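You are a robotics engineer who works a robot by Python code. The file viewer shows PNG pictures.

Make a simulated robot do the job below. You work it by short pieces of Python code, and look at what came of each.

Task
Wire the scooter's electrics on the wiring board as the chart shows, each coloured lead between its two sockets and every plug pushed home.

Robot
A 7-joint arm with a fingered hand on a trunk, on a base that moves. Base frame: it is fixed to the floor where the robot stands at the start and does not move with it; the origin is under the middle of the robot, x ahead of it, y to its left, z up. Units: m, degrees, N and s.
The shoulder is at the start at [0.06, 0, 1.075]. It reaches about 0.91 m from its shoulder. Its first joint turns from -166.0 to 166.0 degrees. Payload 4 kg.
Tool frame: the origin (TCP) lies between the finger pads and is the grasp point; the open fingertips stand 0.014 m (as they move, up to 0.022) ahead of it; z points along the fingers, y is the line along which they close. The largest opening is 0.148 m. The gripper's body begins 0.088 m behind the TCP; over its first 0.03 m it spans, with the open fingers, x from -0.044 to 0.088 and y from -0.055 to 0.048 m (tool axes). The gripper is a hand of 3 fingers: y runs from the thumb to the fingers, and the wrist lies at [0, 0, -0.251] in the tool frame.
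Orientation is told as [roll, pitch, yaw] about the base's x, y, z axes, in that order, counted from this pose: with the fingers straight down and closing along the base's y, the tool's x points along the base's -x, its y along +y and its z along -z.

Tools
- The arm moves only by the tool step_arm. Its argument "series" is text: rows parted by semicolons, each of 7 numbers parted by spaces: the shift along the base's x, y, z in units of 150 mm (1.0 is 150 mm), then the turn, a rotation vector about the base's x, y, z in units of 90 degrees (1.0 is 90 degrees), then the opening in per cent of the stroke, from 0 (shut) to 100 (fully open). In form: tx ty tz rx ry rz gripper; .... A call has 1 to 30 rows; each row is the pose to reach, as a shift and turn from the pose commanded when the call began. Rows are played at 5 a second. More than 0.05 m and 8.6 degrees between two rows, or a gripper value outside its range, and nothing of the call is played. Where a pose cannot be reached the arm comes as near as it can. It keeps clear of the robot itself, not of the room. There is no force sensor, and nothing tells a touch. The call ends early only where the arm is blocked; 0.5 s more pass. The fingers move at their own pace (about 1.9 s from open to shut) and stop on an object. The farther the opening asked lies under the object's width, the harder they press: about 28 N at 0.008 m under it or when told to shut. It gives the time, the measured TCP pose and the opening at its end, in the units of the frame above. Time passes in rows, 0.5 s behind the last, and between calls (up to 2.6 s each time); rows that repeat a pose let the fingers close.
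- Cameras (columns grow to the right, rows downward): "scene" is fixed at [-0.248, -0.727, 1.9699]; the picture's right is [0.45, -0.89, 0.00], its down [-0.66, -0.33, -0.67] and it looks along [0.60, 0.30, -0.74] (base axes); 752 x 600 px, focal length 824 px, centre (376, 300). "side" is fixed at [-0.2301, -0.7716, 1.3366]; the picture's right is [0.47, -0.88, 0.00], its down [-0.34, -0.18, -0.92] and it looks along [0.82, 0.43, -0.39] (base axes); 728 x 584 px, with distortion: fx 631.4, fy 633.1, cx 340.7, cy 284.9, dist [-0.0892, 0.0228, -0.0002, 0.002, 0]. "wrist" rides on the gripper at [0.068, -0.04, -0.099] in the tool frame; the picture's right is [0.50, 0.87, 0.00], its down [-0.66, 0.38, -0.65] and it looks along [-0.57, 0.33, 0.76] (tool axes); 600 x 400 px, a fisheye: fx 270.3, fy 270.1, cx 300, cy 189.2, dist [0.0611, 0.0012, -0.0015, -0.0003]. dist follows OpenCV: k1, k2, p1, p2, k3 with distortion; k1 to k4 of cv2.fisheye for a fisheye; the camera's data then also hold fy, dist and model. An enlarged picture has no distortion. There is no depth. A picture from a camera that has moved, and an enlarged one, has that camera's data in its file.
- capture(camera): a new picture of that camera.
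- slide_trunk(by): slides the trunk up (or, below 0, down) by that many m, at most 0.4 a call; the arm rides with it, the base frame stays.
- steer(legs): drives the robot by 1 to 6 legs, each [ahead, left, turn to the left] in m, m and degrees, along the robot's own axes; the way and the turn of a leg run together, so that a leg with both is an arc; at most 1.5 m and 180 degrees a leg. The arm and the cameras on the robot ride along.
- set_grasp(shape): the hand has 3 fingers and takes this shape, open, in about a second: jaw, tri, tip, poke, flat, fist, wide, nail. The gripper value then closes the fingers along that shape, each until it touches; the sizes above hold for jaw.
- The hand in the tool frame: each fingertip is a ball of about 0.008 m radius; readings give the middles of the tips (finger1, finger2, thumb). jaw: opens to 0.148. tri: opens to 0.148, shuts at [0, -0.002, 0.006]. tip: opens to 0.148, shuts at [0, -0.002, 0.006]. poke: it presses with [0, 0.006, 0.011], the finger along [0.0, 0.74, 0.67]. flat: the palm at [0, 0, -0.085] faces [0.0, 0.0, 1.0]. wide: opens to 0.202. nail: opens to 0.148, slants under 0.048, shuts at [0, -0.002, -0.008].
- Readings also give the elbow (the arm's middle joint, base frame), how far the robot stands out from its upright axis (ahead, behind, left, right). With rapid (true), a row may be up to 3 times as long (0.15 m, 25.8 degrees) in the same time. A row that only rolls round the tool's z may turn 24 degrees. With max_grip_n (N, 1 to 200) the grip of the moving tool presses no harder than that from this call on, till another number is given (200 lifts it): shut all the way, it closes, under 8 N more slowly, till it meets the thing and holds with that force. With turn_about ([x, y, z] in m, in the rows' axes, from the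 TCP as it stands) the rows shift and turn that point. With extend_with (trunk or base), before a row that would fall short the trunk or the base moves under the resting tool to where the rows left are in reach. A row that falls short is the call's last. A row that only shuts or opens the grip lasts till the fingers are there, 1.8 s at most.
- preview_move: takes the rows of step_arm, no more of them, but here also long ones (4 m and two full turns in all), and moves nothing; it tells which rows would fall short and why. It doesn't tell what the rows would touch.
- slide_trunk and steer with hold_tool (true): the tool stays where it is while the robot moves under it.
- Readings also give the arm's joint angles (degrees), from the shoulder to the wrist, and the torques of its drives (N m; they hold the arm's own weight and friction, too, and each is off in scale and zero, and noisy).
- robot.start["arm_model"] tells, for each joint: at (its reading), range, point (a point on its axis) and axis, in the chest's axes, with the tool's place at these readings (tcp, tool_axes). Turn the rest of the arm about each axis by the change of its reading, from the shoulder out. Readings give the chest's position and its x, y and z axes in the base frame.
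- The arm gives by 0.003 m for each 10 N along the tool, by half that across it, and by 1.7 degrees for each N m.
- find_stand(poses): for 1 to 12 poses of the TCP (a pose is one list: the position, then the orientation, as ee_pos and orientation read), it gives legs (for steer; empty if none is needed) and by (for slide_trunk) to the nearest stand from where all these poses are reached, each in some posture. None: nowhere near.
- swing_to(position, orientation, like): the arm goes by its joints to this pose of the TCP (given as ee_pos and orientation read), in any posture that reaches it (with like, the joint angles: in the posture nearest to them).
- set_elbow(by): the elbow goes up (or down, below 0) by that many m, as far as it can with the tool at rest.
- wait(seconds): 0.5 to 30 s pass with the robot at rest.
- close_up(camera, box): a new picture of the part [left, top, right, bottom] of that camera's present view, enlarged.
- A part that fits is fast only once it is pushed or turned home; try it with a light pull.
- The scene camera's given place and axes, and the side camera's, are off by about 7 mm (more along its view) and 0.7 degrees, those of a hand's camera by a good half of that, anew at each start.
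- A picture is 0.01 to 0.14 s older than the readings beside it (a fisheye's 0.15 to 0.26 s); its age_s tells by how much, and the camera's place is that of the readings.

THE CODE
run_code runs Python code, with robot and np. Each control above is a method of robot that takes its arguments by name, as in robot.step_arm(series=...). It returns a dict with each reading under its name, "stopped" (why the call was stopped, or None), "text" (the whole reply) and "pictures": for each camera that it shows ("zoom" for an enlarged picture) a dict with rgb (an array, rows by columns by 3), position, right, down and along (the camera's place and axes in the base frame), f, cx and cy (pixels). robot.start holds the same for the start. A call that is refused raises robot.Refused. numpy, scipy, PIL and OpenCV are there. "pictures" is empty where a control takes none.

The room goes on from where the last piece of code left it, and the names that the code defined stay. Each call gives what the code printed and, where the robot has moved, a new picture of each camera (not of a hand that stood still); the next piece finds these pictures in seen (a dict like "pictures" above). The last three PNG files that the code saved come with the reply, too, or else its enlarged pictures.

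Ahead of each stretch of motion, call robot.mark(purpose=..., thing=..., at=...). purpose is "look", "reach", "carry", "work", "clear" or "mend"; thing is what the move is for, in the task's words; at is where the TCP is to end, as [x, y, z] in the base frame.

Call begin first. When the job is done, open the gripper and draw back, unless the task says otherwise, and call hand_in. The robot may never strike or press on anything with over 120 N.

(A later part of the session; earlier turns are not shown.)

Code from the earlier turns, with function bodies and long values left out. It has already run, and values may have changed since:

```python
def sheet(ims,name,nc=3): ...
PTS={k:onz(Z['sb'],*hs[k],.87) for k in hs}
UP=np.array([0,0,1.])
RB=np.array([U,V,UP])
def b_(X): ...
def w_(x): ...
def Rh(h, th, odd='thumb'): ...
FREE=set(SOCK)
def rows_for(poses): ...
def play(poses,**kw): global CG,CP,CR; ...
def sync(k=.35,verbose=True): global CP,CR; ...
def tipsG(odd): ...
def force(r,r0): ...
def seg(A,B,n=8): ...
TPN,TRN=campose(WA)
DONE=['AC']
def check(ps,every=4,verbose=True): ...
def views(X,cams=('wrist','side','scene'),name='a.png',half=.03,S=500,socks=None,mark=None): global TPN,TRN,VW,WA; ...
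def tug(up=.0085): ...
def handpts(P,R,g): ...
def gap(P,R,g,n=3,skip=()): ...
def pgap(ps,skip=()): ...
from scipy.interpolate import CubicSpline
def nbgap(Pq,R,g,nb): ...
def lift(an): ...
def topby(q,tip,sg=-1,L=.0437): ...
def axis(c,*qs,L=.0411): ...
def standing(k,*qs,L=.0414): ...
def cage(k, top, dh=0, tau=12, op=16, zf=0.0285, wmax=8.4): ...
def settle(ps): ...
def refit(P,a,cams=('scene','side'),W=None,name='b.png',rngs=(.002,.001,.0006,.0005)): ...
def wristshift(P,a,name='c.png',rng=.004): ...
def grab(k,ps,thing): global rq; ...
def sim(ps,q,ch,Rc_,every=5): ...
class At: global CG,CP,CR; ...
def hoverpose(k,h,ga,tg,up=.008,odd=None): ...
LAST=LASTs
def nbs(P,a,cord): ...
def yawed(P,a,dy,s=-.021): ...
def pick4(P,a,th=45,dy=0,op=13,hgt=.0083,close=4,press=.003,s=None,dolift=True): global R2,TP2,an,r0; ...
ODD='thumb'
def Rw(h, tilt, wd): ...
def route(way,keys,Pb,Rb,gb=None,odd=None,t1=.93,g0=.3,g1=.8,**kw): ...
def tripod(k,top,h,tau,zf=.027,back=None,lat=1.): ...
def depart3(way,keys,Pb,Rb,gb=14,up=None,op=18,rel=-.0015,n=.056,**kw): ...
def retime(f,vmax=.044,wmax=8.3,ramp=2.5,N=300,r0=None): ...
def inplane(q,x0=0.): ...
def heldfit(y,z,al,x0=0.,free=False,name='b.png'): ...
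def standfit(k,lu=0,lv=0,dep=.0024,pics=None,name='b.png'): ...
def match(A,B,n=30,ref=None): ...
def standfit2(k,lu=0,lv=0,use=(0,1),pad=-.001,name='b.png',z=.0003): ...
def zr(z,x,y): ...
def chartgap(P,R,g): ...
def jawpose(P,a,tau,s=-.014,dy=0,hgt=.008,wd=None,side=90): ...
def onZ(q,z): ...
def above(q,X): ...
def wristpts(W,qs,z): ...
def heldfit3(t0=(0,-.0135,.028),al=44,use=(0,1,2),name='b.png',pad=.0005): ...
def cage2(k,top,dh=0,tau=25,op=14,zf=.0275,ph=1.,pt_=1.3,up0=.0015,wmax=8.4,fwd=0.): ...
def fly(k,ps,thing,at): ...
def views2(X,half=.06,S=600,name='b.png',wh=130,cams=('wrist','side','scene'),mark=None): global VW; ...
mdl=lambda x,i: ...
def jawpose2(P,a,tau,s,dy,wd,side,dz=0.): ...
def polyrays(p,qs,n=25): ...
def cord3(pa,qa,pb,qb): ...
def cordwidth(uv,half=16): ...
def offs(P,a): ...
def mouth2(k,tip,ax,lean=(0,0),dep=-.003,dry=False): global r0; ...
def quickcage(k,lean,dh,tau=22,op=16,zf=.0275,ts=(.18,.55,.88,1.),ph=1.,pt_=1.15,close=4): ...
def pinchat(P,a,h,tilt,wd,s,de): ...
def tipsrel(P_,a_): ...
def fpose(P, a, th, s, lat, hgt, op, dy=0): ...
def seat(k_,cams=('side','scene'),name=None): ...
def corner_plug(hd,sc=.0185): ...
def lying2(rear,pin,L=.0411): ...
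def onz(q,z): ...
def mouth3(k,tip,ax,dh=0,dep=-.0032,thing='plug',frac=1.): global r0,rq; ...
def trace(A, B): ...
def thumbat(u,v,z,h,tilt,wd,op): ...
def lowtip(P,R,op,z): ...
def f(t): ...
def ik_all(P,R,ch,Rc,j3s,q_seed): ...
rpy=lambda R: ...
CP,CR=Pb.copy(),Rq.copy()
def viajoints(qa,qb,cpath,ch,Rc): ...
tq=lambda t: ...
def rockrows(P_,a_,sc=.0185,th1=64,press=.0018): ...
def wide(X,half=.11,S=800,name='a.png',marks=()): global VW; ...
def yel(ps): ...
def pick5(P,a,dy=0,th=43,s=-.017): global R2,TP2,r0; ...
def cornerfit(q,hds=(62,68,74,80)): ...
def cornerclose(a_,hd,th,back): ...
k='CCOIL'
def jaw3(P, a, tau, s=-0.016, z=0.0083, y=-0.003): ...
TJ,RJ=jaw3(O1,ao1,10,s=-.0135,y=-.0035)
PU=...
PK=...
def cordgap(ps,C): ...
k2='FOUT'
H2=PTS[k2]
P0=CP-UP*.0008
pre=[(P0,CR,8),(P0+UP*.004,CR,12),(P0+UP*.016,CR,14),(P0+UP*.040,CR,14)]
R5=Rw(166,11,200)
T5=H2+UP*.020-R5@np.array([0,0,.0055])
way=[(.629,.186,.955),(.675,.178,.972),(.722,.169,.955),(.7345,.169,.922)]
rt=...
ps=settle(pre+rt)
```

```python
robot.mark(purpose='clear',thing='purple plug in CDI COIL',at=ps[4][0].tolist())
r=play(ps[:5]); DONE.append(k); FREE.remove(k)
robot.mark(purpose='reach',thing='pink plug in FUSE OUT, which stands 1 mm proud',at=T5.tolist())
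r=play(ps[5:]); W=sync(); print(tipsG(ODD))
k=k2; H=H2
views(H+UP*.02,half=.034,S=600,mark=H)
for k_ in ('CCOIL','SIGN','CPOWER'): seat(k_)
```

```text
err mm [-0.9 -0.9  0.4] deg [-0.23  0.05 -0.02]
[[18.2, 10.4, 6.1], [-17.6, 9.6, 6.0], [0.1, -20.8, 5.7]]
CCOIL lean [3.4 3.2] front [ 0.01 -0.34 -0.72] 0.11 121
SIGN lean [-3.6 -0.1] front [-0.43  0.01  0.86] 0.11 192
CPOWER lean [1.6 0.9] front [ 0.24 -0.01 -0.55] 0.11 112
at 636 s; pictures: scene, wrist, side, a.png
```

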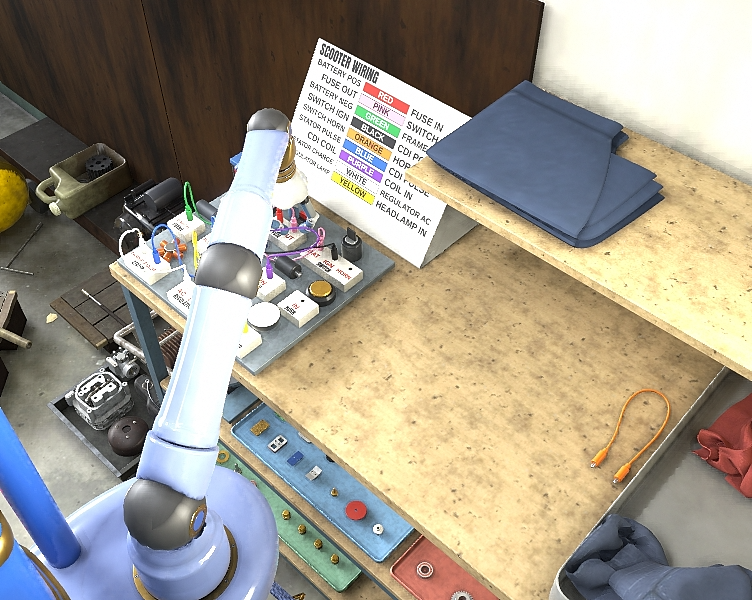

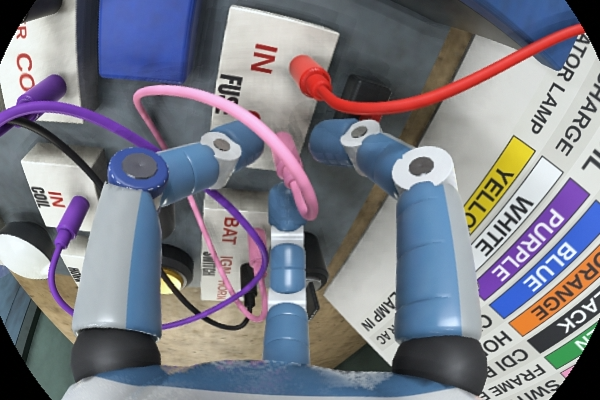

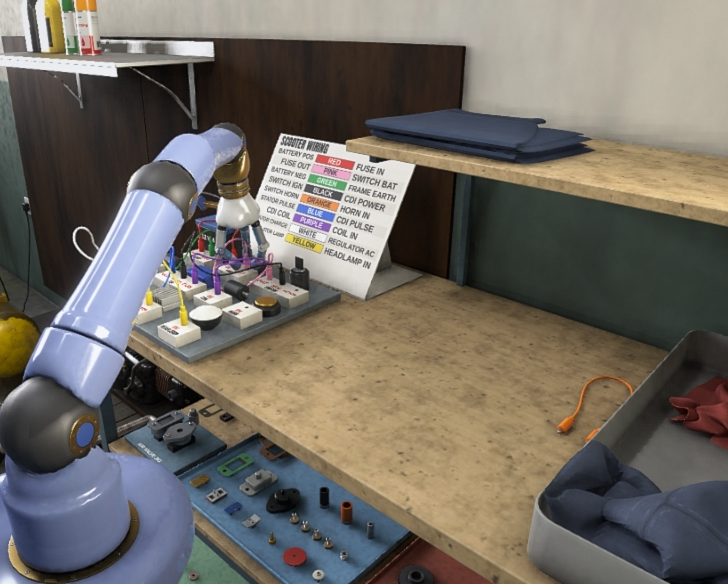

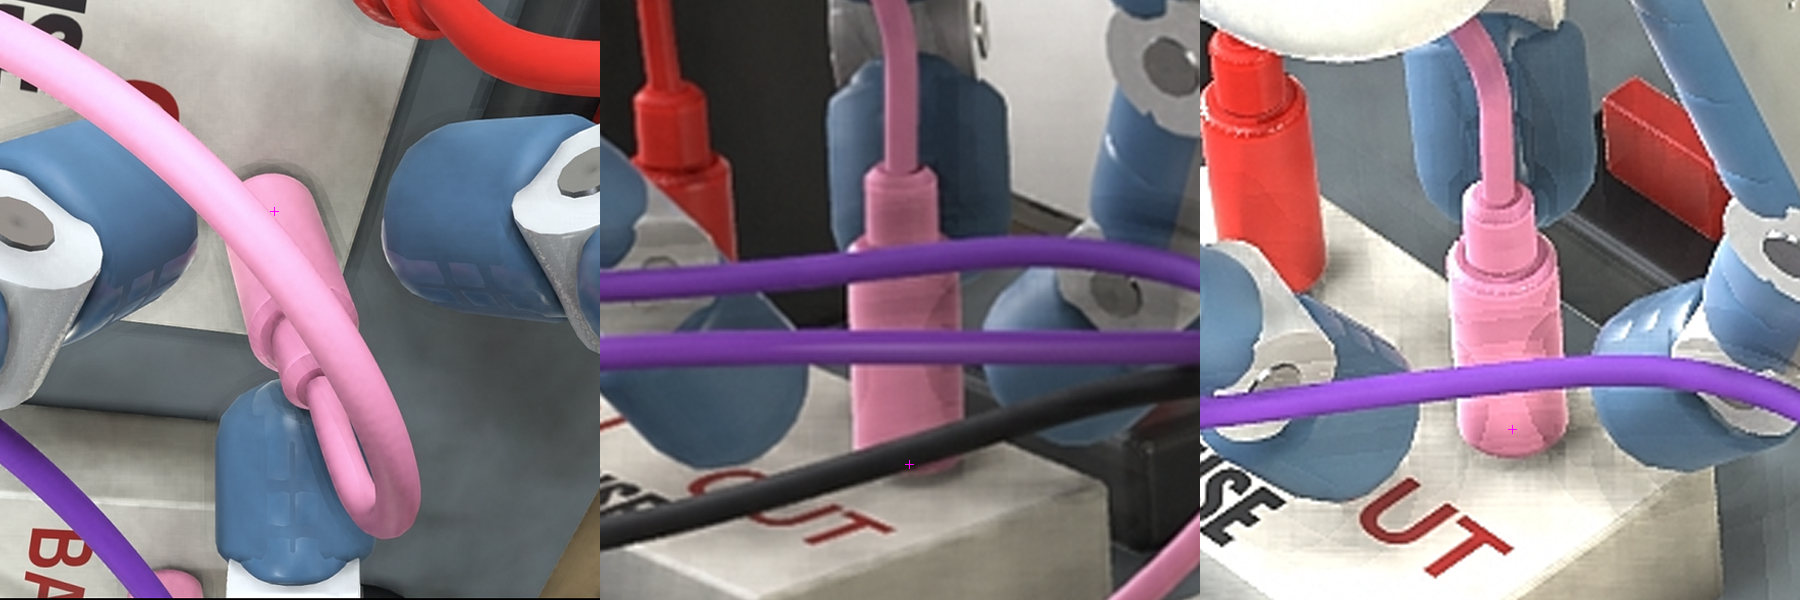

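```python
e=TRN.T@(H+UP*.02-TPN); print(np.round(e*1000,1))
dxy=(TRN@(e-np.array([0,0,e[2]])))*[1,1,0]; print(np.round(b_(dxy)*1000,1))
robot.mark(purpose='work',thing='press the pink plug home in FUSE OUT',at=(CP-UP*.002).tolist())
rq=LAST; Pg=CP+dxy*.8
r=play([(Pg,CR,10),(Pg,CR,0)],max_grip_n=25); print(tipsG(ODD),force(r,rq)); z0=r['ee_pos'][2]
r=play([(Pg-UP*.004,CR,0),(Pg-UP*.0075,CR,0),(Pg-UP*.0085,CR,0)]); Pd=CP.copy()
print('push F',force(r,rq),'gone down',round((z0-r['ee_pos'][2])*1000,1),'lag',np.round(b_(np.array(r['ee_pos'])-CP)*1000,1),tipsG(ODD))
views(H+UP*.016,half=.03,mark=H,name='b.png'); ims=seat(k); sheet(ims,'a.png',2)
```

```text
[1.5 0.  5.7]
[0.4 1.4 0. ]
[[10.0, 6.7, 4.7], [-10.4, 6.3, 5.7], [0.0, -9.3, 6.6]] [-1.8 -0.3 -1. ]
push F [-4.2 -0.6 10.3] gone down 2.3 lag [-0.9 -0.3  6.5] [[10.0, 6.7, 4.7], [-9.5, 7.2, 4.2], [0.2, -9.1, 5.7]]
FOUT lean [2.5 1.3] front [-0.01 -0.46 -0.16] 0.16 131
at 638 s; pictures: scene, wrist, side, b.png, a.png
```

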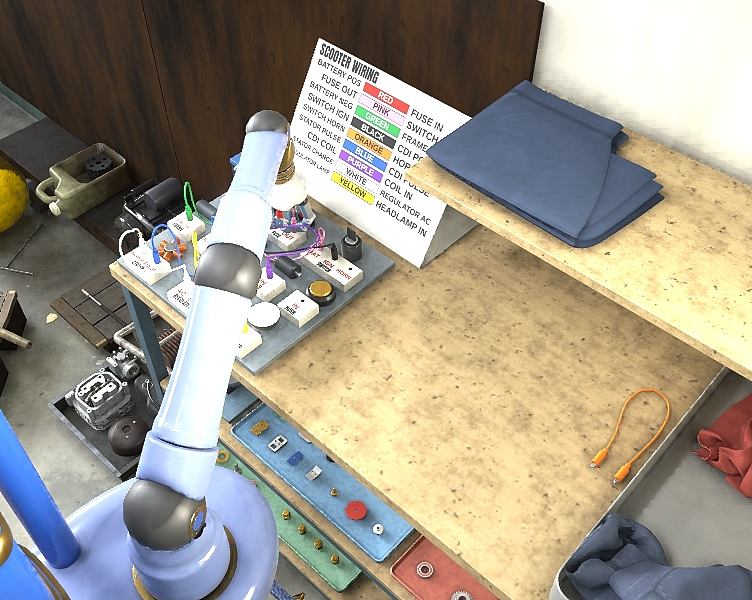

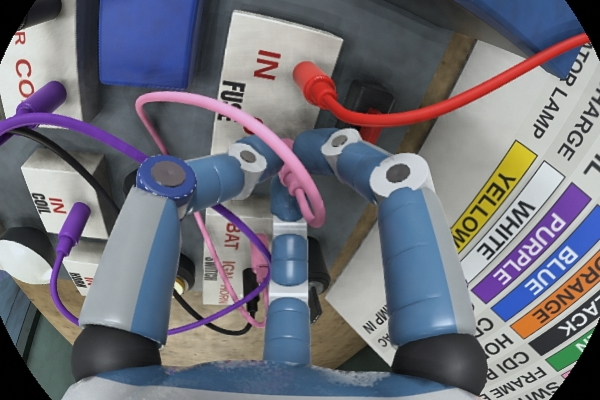

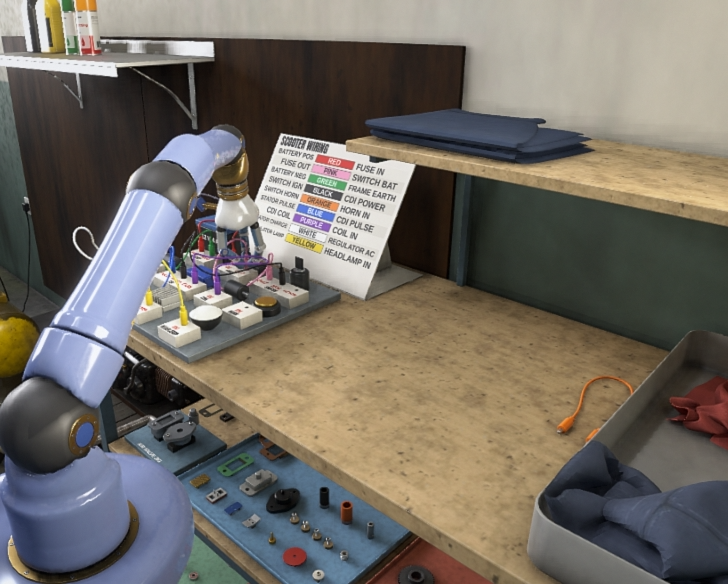

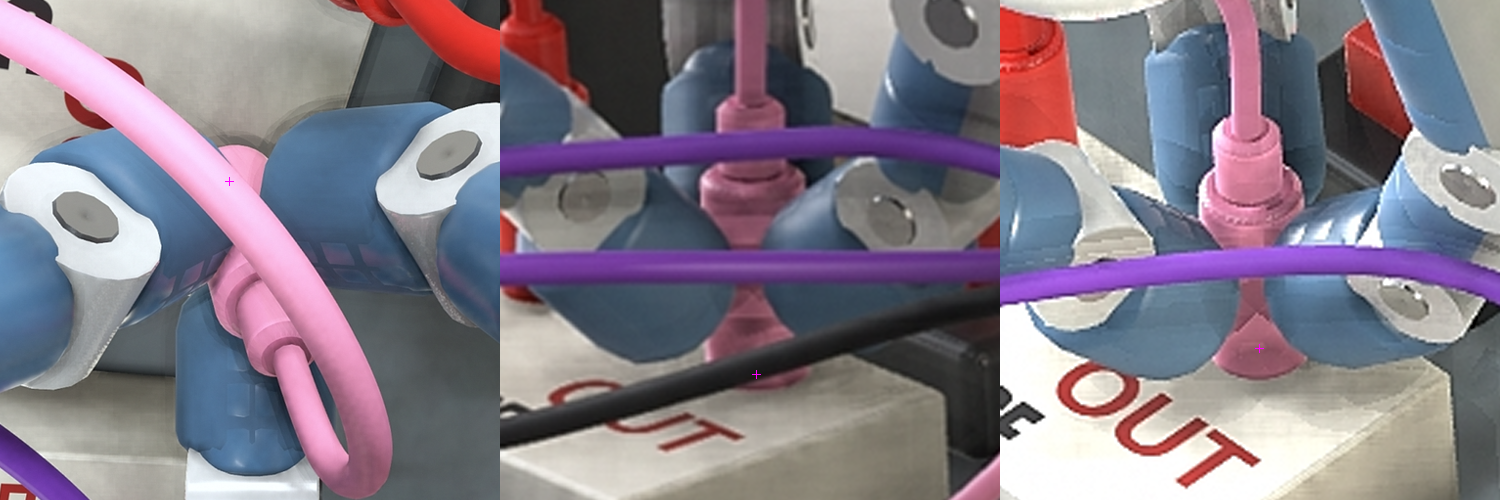

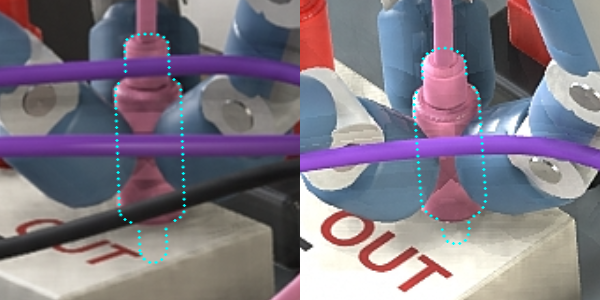

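```python
tug(.0065+.0019)
ims=seat(k)
```

```text
pull F [-4.  -1.2 -5. ] rose -1.4 lag [ 0.9 -0.  -3.3]
FOUT lean [2.2 0.1] front [-0.01 -0.01 -0.15] 0.18 125
at 639 s; pictures: scene, wrist, side, 2314_zoom.png, 2315_zoom.png
```

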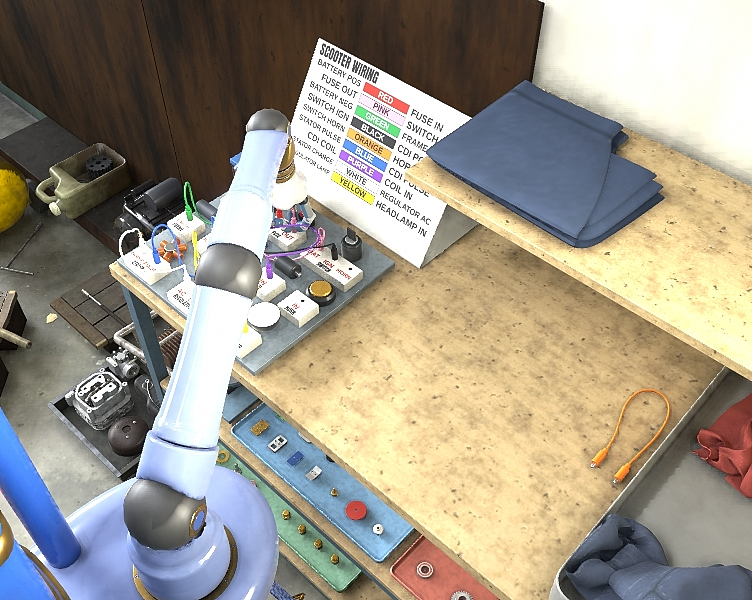

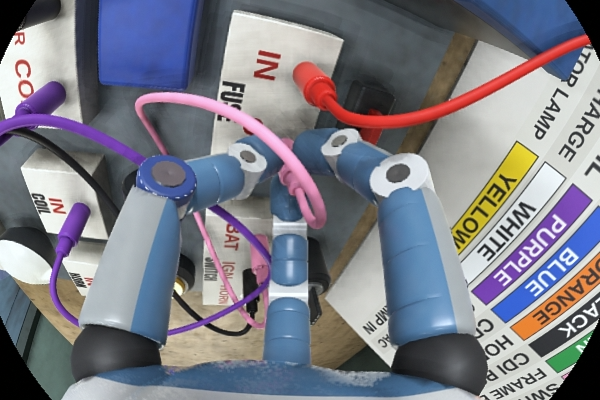

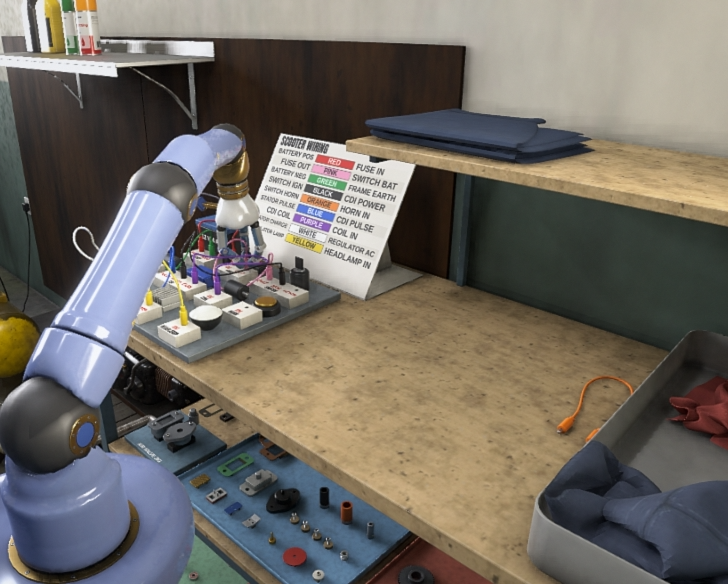

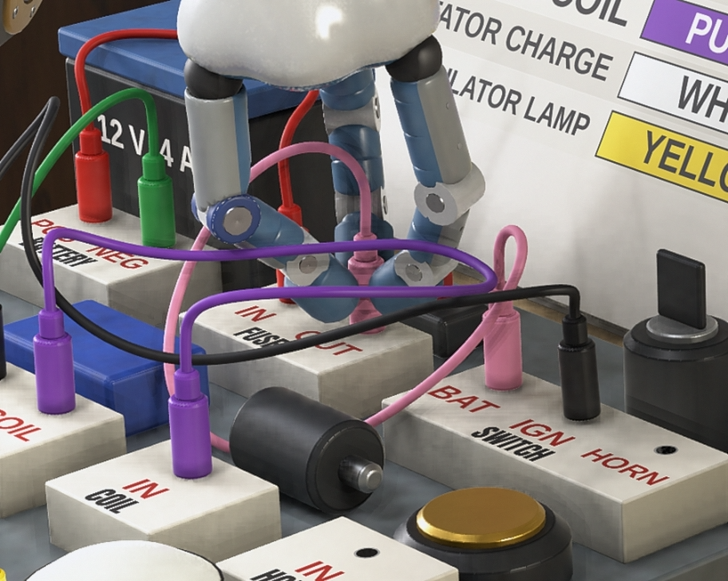

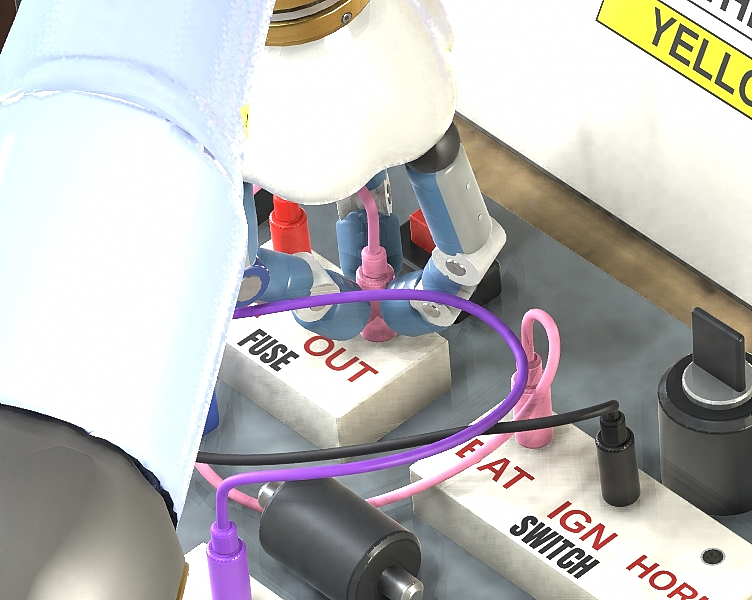

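```python
k2='SIGN'; H2=PTS[k2]; DONE.remove(k2)
for h in (165,170,175,180):
    for tl,wd in ((6,200),(10,200),(10,230)):
        R=Rw(h,tl,wd); T=H2+UP*.021-R@np.array([0,0,.0055]); print(h,tl,wd,gap(T,R,16,n=4),gap(T-UP*.003,R,4,n=2))
DONE.append(k2)
wide(w_([.70,.07,.91]),half=.07,S=800,name='c.png')
```

```text
165 6 200 [('keybody', 7), ('key', 11), ('bSW', 11), ('plugSBAT', 12)] [('keybody', 8), ('bSW', 9)]
165 10 200 [('keybody', 7), ('bSW', 10), ('key', 11), ('plugSBAT', 12)] [('bSW', 8), ('keybody', 8)]
165 10 230 [('keybody', 7), ('key', 9), ('bSW', 11), ('plugSBAT', 13)] [('keybody', 8), ('bSW', 8)]
170 6 200 [('keybody', 8), ('plugSBAT', 9), ('bSW', 11), ('key', 14)] [('plugSBAT', 8), ('bSW', 8)]
170 10 200 [('keybody', 9), ('plugSBAT', 9), ('bSW', 10), ('key', 14)] [('bSW', 8), ('plugSBAT', 8)]
170 10 230 [('keybody', 9), ('plugSBAT', 10), ('bSW', 11), ('key', 13)] [('bSW', 9), ('keybody', 9)]
175 6 200 [('plugSBAT', 6), ('keybody', 10), ('bSW', 11), ('key', 16)] [('plugSBAT', 6), ('bSW', 8)]
175 10 200 [('plugSBAT', 6), ('bSW', 9), ('keybody', 10), ('key', 17)] [('plugSBAT', 5), ('bSW', 8)]
175 10 230 [('plugSBAT', 7), ('keybody', 10), ('bSW', 11), ('key', 16)] [('plugSBAT', 7), ('bSW', 8)]
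180 6 200 [('plugSBAT', 3), ('bSW', 11), ('keybody', 11), ('key', 19)] [('plugSBAT', 3), ('bSW', 8)]
180 10 200 [('plugSBAT', 3), ('bSW', 9), ('keybody', 11), ('key', 19)] [('plugSBAT', 3), ('bSW', 8)]
180 10 230 [('plugSBAT', 4), ('bSW', 10), ('keybody', 11), ('key', 18)] [('plugSBAT', 4), ('bSW', 8)]
at 639 s; pictures: c.png
```

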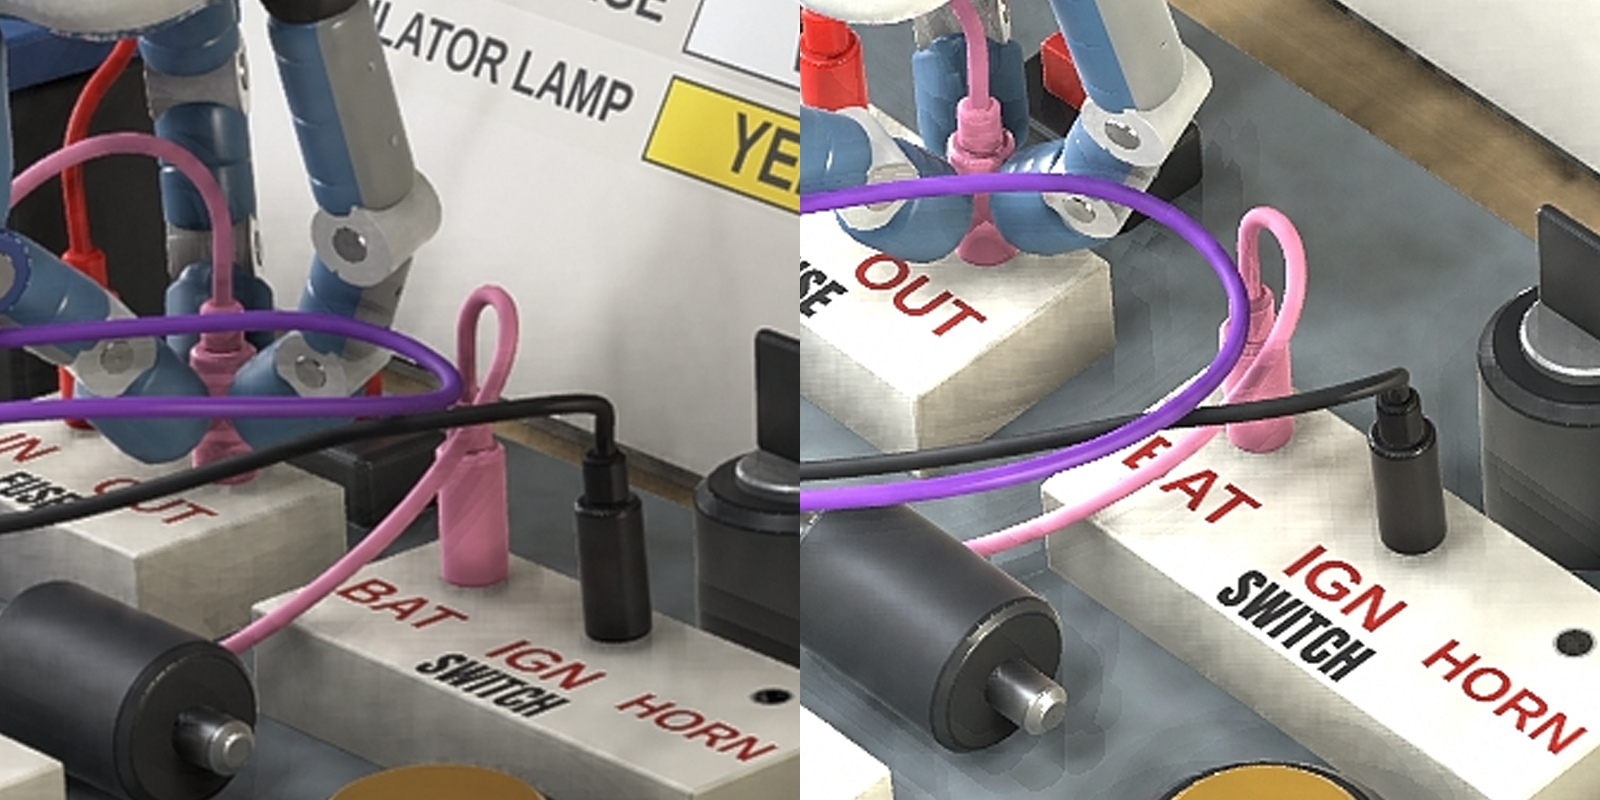

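```python
BK2=trace([(604,440),(598,408),(540,405),(440,420),(330,440),(200,478),(60,512)],[(1396,400),(1400,378),(1340,393),(1260,412),(1160,420),(1050,440),(930,462),(805,472)])
print()
PU2=trace([(20,338),(150,326),(300,322),(400,345),(452,380),(400,402),(250,405),(20,410)],[(805,200),(950,183),(1080,187),(1180,225),(1238,295),(1205,385),(1100,450),(950,485),(805,497)])
print()
PK2=trace([(468,350),(475,305),(495,293),(510,320),(495,380),(450,460),(370,550),(240,635)],[(1248,285),(1247,235),(1265,213),(1293,240),(1295,300),(1260,380),(1190,455),(1080,515),(975,550)])
```

```text
[0.735 0.056 0.897] 0.0 0.01
[0.732 0.055 0.904] 0.0 0.06
[0.719 0.055 0.908] 0.0 0.14
[0.705 0.066 0.906] 0.0 0.3
[0.694 0.082 0.901] 0.0 0.47
[0.679 0.1   0.893] 0.0 0.69
[0.664 0.122 0.885] 0.0 0.91

[0.696 0.172 0.896] 1.7 0.0
[0.713 0.157 0.898] 0.0 0.11
[0.731 0.136 0.899] 0.0 0.27
[0.737 0.115 0.898] 0.0 0.38
[0.728 0.089 0.901] 0.0 0.49
[0.703 0.073 0.908] 0.0 0.58
[0.668 0.071 0.918] 0.0 0.74
[0.634 0.09  0.921] 0.1 0.97

[0.744 0.104 0.899] 0.0 0.08
[0.739 0.096 0.911] 0.0 0.11
[0.714 0.06  0.929] 0.0 0.31
[0.731 0.076 0.915] 0.0 0.25
[0.727 0.076 0.905] 0.0 0.34
[0.718 0.079 0.891] 0.0 0.48
[0.708 0.09  0.874] 0.0 0.66
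[0.693 0.11  0.855] 0.0 0.9
at 639 s; pictures: none, as the robot has not moved
```

```python
R5=Rw(165,9,200); T5=H2+UP*.0205-R5@np.array([0,0,.0055])
P0=CP-UP*.0028; pre=[(P0,CR,8),(P0+UP*.003,CR,13),(P0+UP*.016,CR,16),(P0+UP*.040,CR,16)]
way=[(.731,.158,.952),(.728,.112,.966),(.731,.069,.952),(.736,.0585,.92)]
with At(*pre[-1]):
    rt=route(way,[(.5,160,10,200)],T5,R5,gb=16,t1=.9,r0=.8,vmax=.028)
ps=settle(pre+rt); check(ps,every=3); DONE.remove(k2); DONE.remove(k); pgap(ps); DONE.append(k2); DONE.append(k)
print(cordgap(ps,BK2),cordgap(ps,PU2),sep='\n')
print([nbgap(*p,[(seg(H2,H2+UP*.027),.006),(seg(H2+UP*.027,H2+UP*.036),.004)])[0] for p in ps[-6:]])
print([np.round(b_(p[0]),3).tolist() for p in ps])
```

```text
2 [-23  48  23  45 -21  79  53] [0.737 0.171 0.896] 0.186
   5 [-23  47  23  36 -20  89  54] [0.73  0.154 0.956] 0.179
   8 [-12  38  24  52 -16  83  51] [0.729 0.081 0.96 ] 0.121
   11 [ -8  38  25  63 -17  73  46] [0.737 0.057 0.899] 0.097
   14 [ -8  38  24  66 -17  70  46] [0.737 0.057 0.883] 0.097
rows 15 ik err 0.0002 shelf gap 0.097 joint margin 26 lowest [43, 45, 58, 82, 97, 118, 127, 128, 123, 105, 81, 61, 50, 46, 46]
least gap ('bFUSE', 7) at row 0 of 15 [7, 9, 13, 26, 39, 57, 58, 59, 55, 42, 21, 13, 9, 7, 7]
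[52, 52, 56, 66, 67, 70, 64, 51, 38, 19, -1, -10, -6, -4, -4]
[-5, -5, 0, 13, 22, 39, 49, 47, 37, 19, 4, -5, -10, -11, -11]
[[39.9, 33.2], [19.4, 14.4], [6.8, 7.5], [5.7, 7.7], [5.7, 8.1], [5.7, 8.1]]
[[0.737, 0.171, 0.88], [0.737, 0.171, 0.883], [0.737, 0.171, 0.896], [0.737, 0.171, 0.92], [0.734, 0.167, 0.935], [0.73, 0.154, 0.956], [0.728, 0.13, 0.965], [0.728, 0.105, 0.966], [0.729, 0.081, 0.96], [0.733, 0.064, 0.943], [0.736, 0.058, 0.919], [0.737, 0.057, 0.899], [0.737, 0.057, 0.887], [0.737, 0.057, 0.884], [0.737, 0.057, 0.883]]
at 639 s; pictures: none, as the robot has not moved
```

```python
robot.mark(purpose='clear',thing='pink plug in FUSE OUT',at=ps[4][0].tolist())
r=play(ps[:5])
robot.mark(purpose='reach',thing='black plug in SWITCH IGN, which stands 1 mm proud',at=T5.tolist())
r=play(ps[5:]); W=sync(); print(tipsG(ODD))
k=k2; H=H2
views(H+UP*.02,half=.04,S=600,mark=H,socks=['SHORN'])
e=TRN.T@(H+UP*.02-TPN); print(np.round(e*1000,1))
for k_ in ('FOUT','SIGN','SBAT'): seat(k_)
```

```text
err mm [ 0.4 -0.1  0.4] deg [ 0.18 -0.03  0.11]
[[17.5, 10.7, 5.9], [-18.4, 9.8, 6.2], [-0.2, -20.6, 7.0]]
SHORN -; 
[ 0.5 -0.3  7.2]
FOUT lean [2.1 0.7] front [ 0.44 -0.01 -0.09] 0.14 102
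SIGN lean [-3.9 -0.6] front [-0.44 -0.01  0.87] 0.13 194
SBAT lean [0.  0.3] front [ 0.   -0.13 -0.37] 0.17 140
at 642 s; pictures: scene, wrist, side, a.png
```

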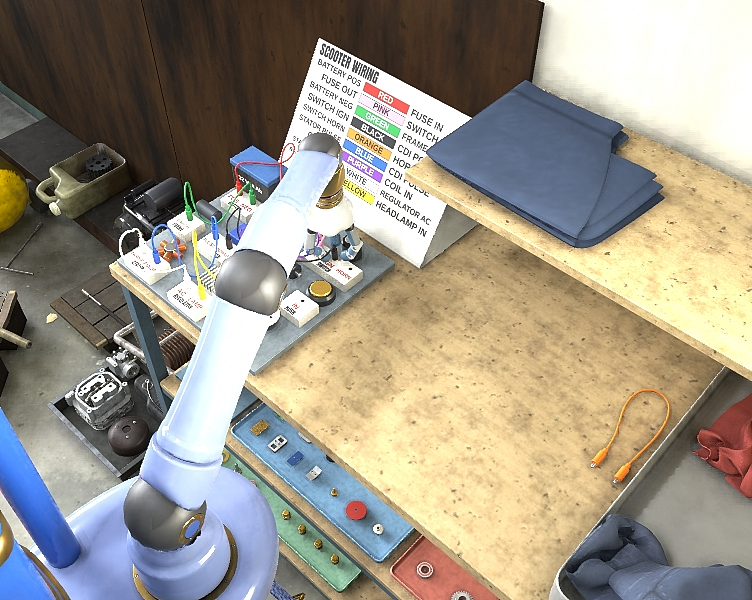

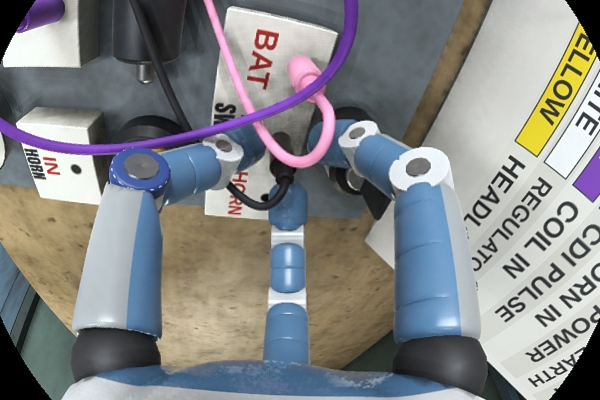

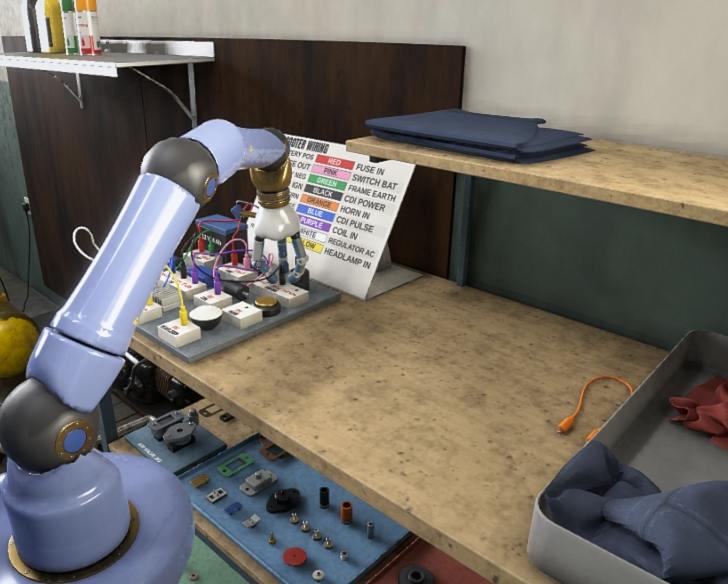

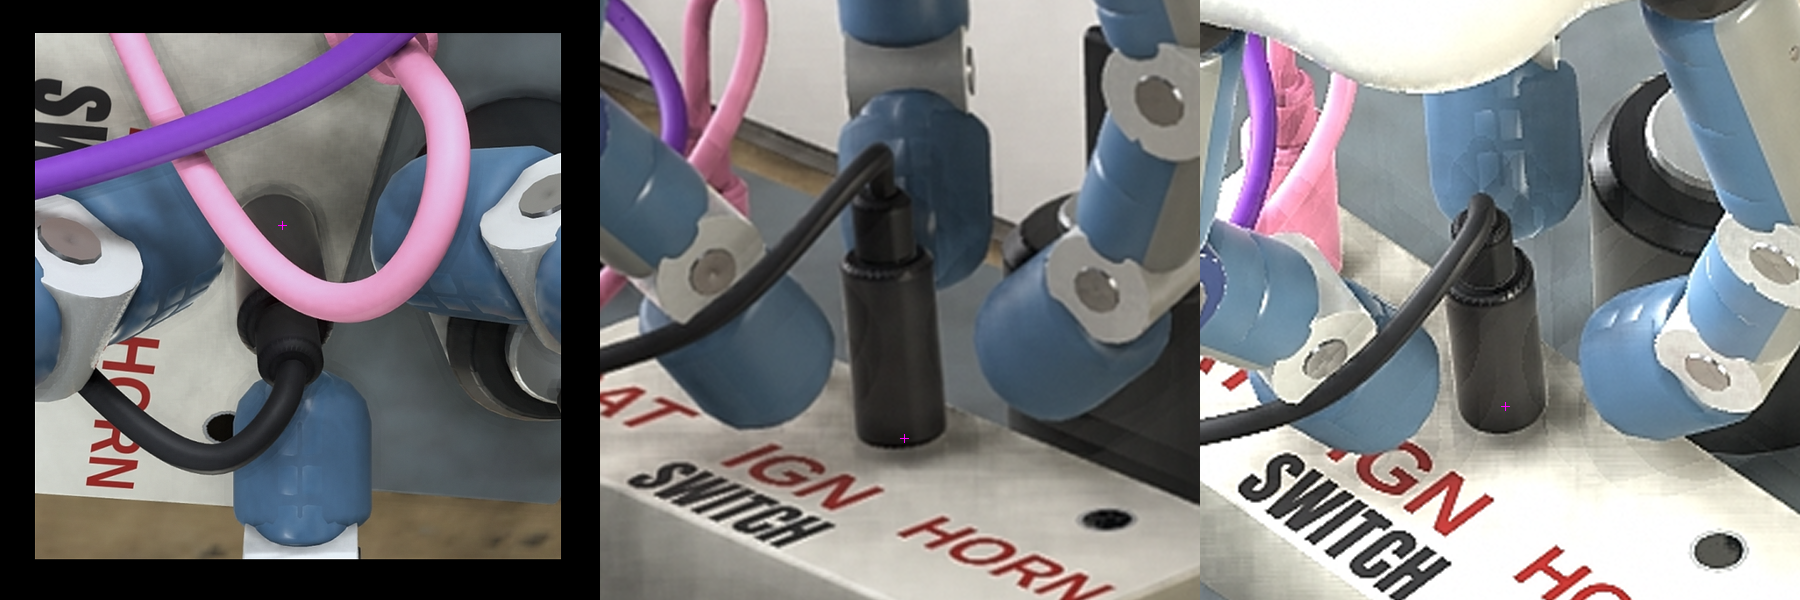

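```python
dxy=(TRN@(e-np.array([0,0,e[2]])))*[1,1,0]; print(np.round(b_(dxy)*1000,1))
robot.mark(purpose='work',thing='press the black plug home in SWITCH IGN',at=(CP-UP*.002).tolist())
rq=LAST; Pg=CP+dxy*.8
r=play([(Pg,CR,10),(Pg,CR,0)],max_grip_n=25); print(tipsG(ODD),force(r,rq)); z0=r['ee_pos'][2]
r=play([(Pg-UP*.004,CR,0),(Pg-UP*.008,CR,0),(Pg-UP*.0095,CR,0)]); Pd=CP.copy()
print('push F',force(r,rq),'gone down',round((z0-r['ee_pos'][2])*1000,1),'lag',np.round(b_(np.array(r['ee_pos'])-CP)*1000,1),tipsG(ODD))
views(H+UP*.016,half=.03,mark=H,name='b.png'); ims=seat(k); sheet(ims,'a.png',2)
```

```text
[-0.1  0.6  0. ]
[[7.6, 4.7, 3.9], [-9.1, 6.3, 2.9], [-0.4, -11.9, 4.3]] [-1.3 -0.3 -5.7]
push F [-1.3  0.   9.9] gone down 3.4 lag [-1.1 -0.7  6.5] [[8.2, 5.9, 3.8], [-9.1, 6.3, 2.9], [-0.4, -11.9, 4.3]]
SIGN lean [-3.5 -2. ] front [-0.04  0.02 -0.26] 0.15 127
at 645 s; pictures: scene, wrist, side, b.png, a.png
```

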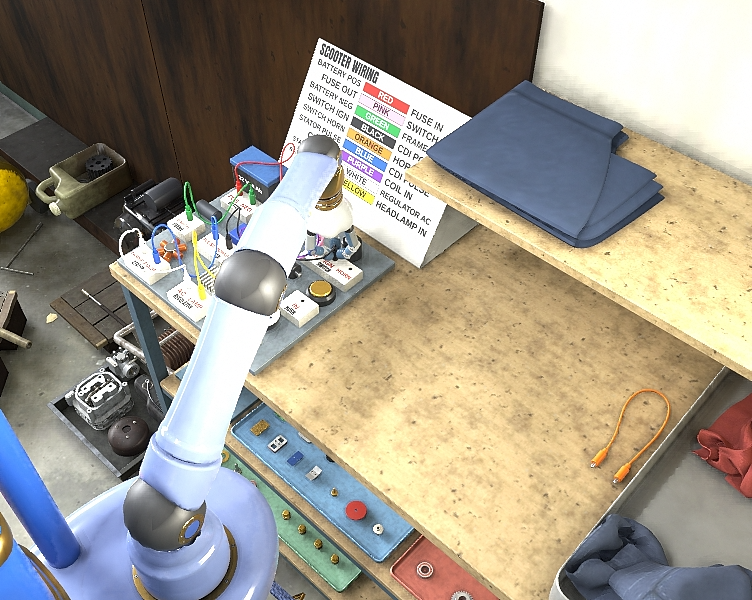

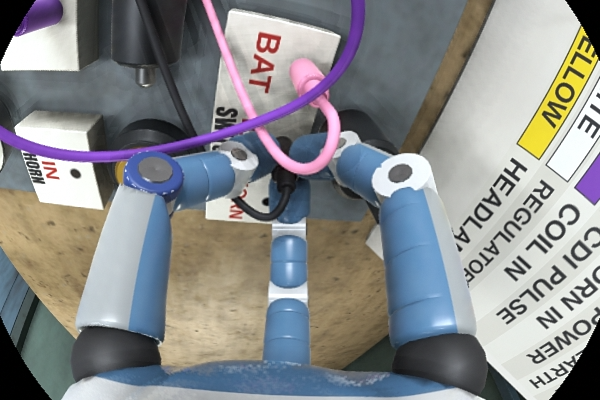

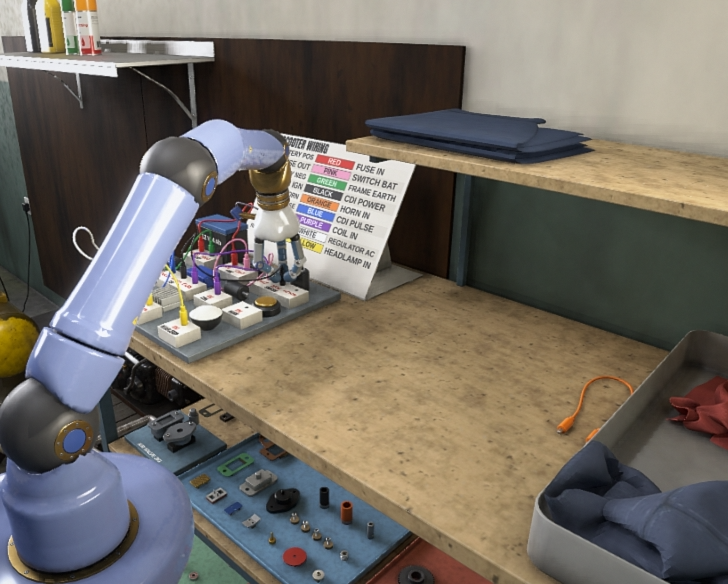

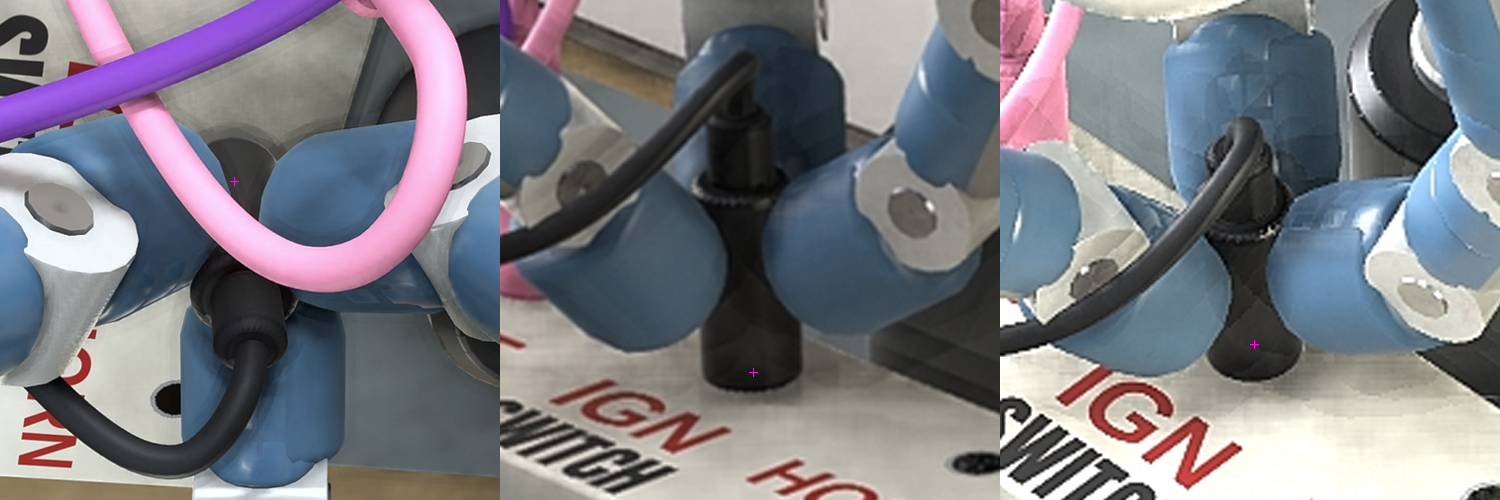

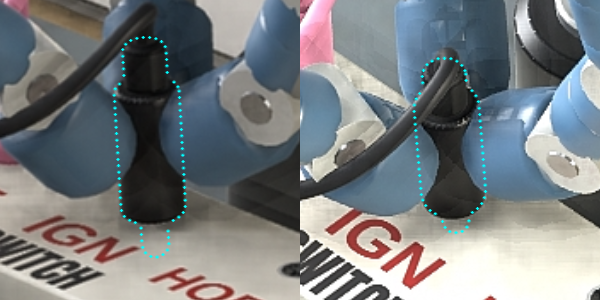

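```python
Pd=Pd+w_([.0014,.0008,-.0005])
r=play([(Pd,CR,0)]); print('push F',force(r,rq),'lag',np.round(b_(np.array(r['ee_pos'])-CP)*1000,1)); seat(k)
lag=r['ee_pos'][2]-CP[2]
tug(min(lag,.0072)+.0016)
ims=seat(k); sheet(ims,'a.png',2)
```

```text
push F [-4.6 -1.1 11.9] lag [-1.  -1.   6.4]
SIGN lean [-1.8 -0.6] front [-0.06  0.04 -0.41] 0.15 127
pull F [-3.3 -1.2 -5.5] rose 1.8 lag [ 1.9 -0.1  0.2]
SIGN lean [-1.  -0.5] front [-0.04  0.02 -0.35] 0.15 129
at 646 s; pictures: scene, wrist, side, a.png
```

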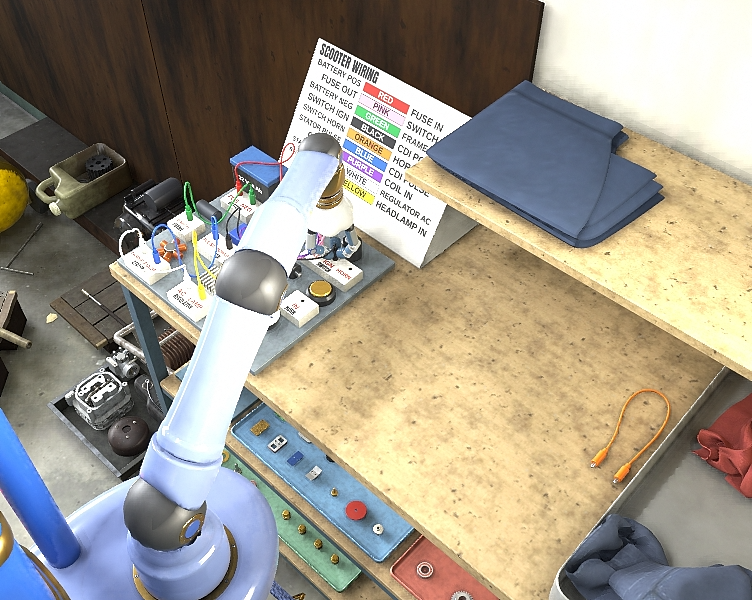

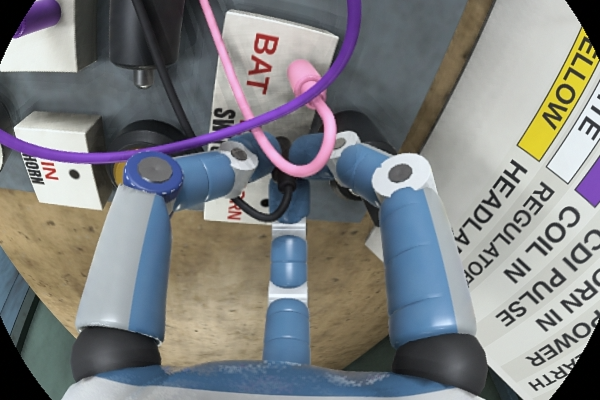

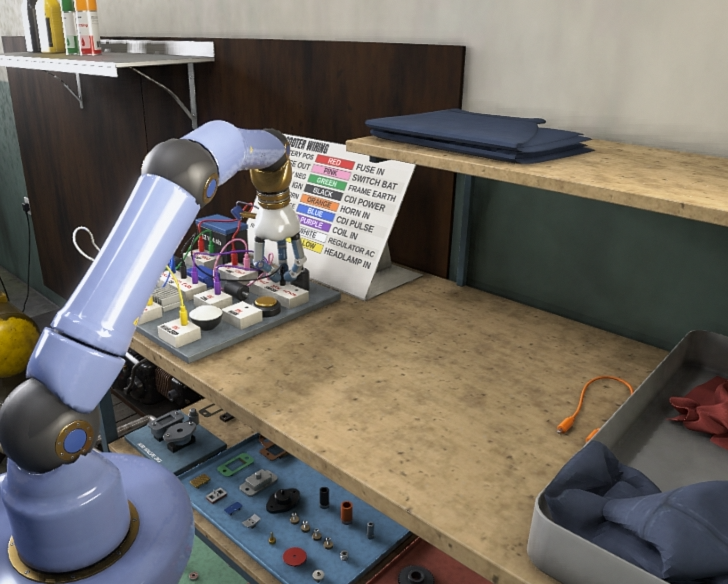

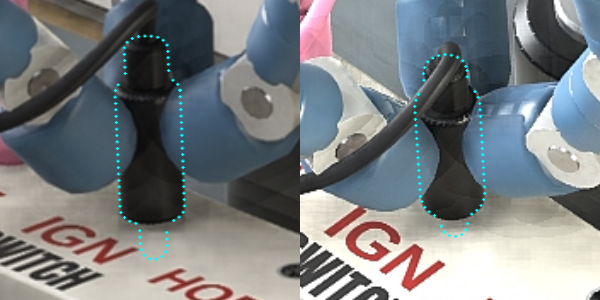

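```python
P0=CP-UP*.001; pre=[(P0,CR,8),(P0+UP*.003,CR,13),(P0+UP*.016,CR,16),(P0+UP*.040,CR,16)]
way=[(.722,.045,.953),(.675,-.02,.965),(.635,-.14,.945),(.63,-.30,.912),(.668,-.46,.872),(.712,-.533,.856)]
with At(*pre[-1]):
    rt=route(way,[(.18,168,12,200),(.55,190,11,185)],TJ+UP*.013,RJ,gb=22,t1=.9,g0=.5,g1=.85,r0=.8)
ps=settle(pre+rt); check(ps,every=2); DONE.remove(k); pgap(ps); DONE.append(k)
print(robot.preview_move(series=rows_for(ps[-30:]))['text'][:200])
```

```text
1 [ -7  39  26  65 -18  70  46] [0.739 0.058 0.884] 0.097
   3 [ -7  38  27  60 -18  77  46] [0.739 0.058 0.921] 0.097
   5 [  0  27  29  71 -14  74  42] [0.704 0.023 0.964] 0.083
   7 [13 14 30 89 -7 67 29] [ 0.66  -0.051  0.961] 0.076
   9 [23  8 28 98 -2 63  9] [ 0.636 -0.132  0.947] 0.095
   11 [ 31   8  24 101  -1  61 -12] [ 0.628 -0.216  0.93 ] 0.107
   13 [ 38  13  21  98  -1  60 -31] [ 0.63  -0.301  0.912] 0.107
   15 [ 44  22  20  90  -3  61 -48] [ 0.643 -0.383  0.891] 0.097
   17 [ 47  34  19  73  -6  65 -60] [ 0.669 -0.463  0.871] 0.073
   19 [ 45  50  18  47  -8  76 -64] [ 0.708 -0.528  0.858] 0.037
   21 [ 43  59  17  31  -9  82 -65] [ 0.725 -0.546  0.849] 0.023
   22 [ 43  59  17  31  -9  83 -65] [ 0.726 -0.546  0.849] 0.023
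rows 23 ik err 0.0002 shelf gap 0.023 joint margin 29 lowest [44, 46, 59, 83, 106, 126, 127, 123, 116, 108, 99, 91, 82, 73, 62, 52, 41, 33, 25, 19, 13, 11, 10]
least gap ('keybody', 7) at row 0 of 23 [7, 7, 12, 20, 43, 75, 91, 96, 112, 133, 157, 183, 214, 246, 218, 179, 140, 99, 60, 33, 19, 15, 15]
every row is in reach
fingertips at the last pose, as now bent (base frame): [[0.552, -0.715, 0.847], [0.556, -0.732, 0.848], [0.537, -0.728, 0.844]]
at 646 s; pictures: scene, wrist, side
```

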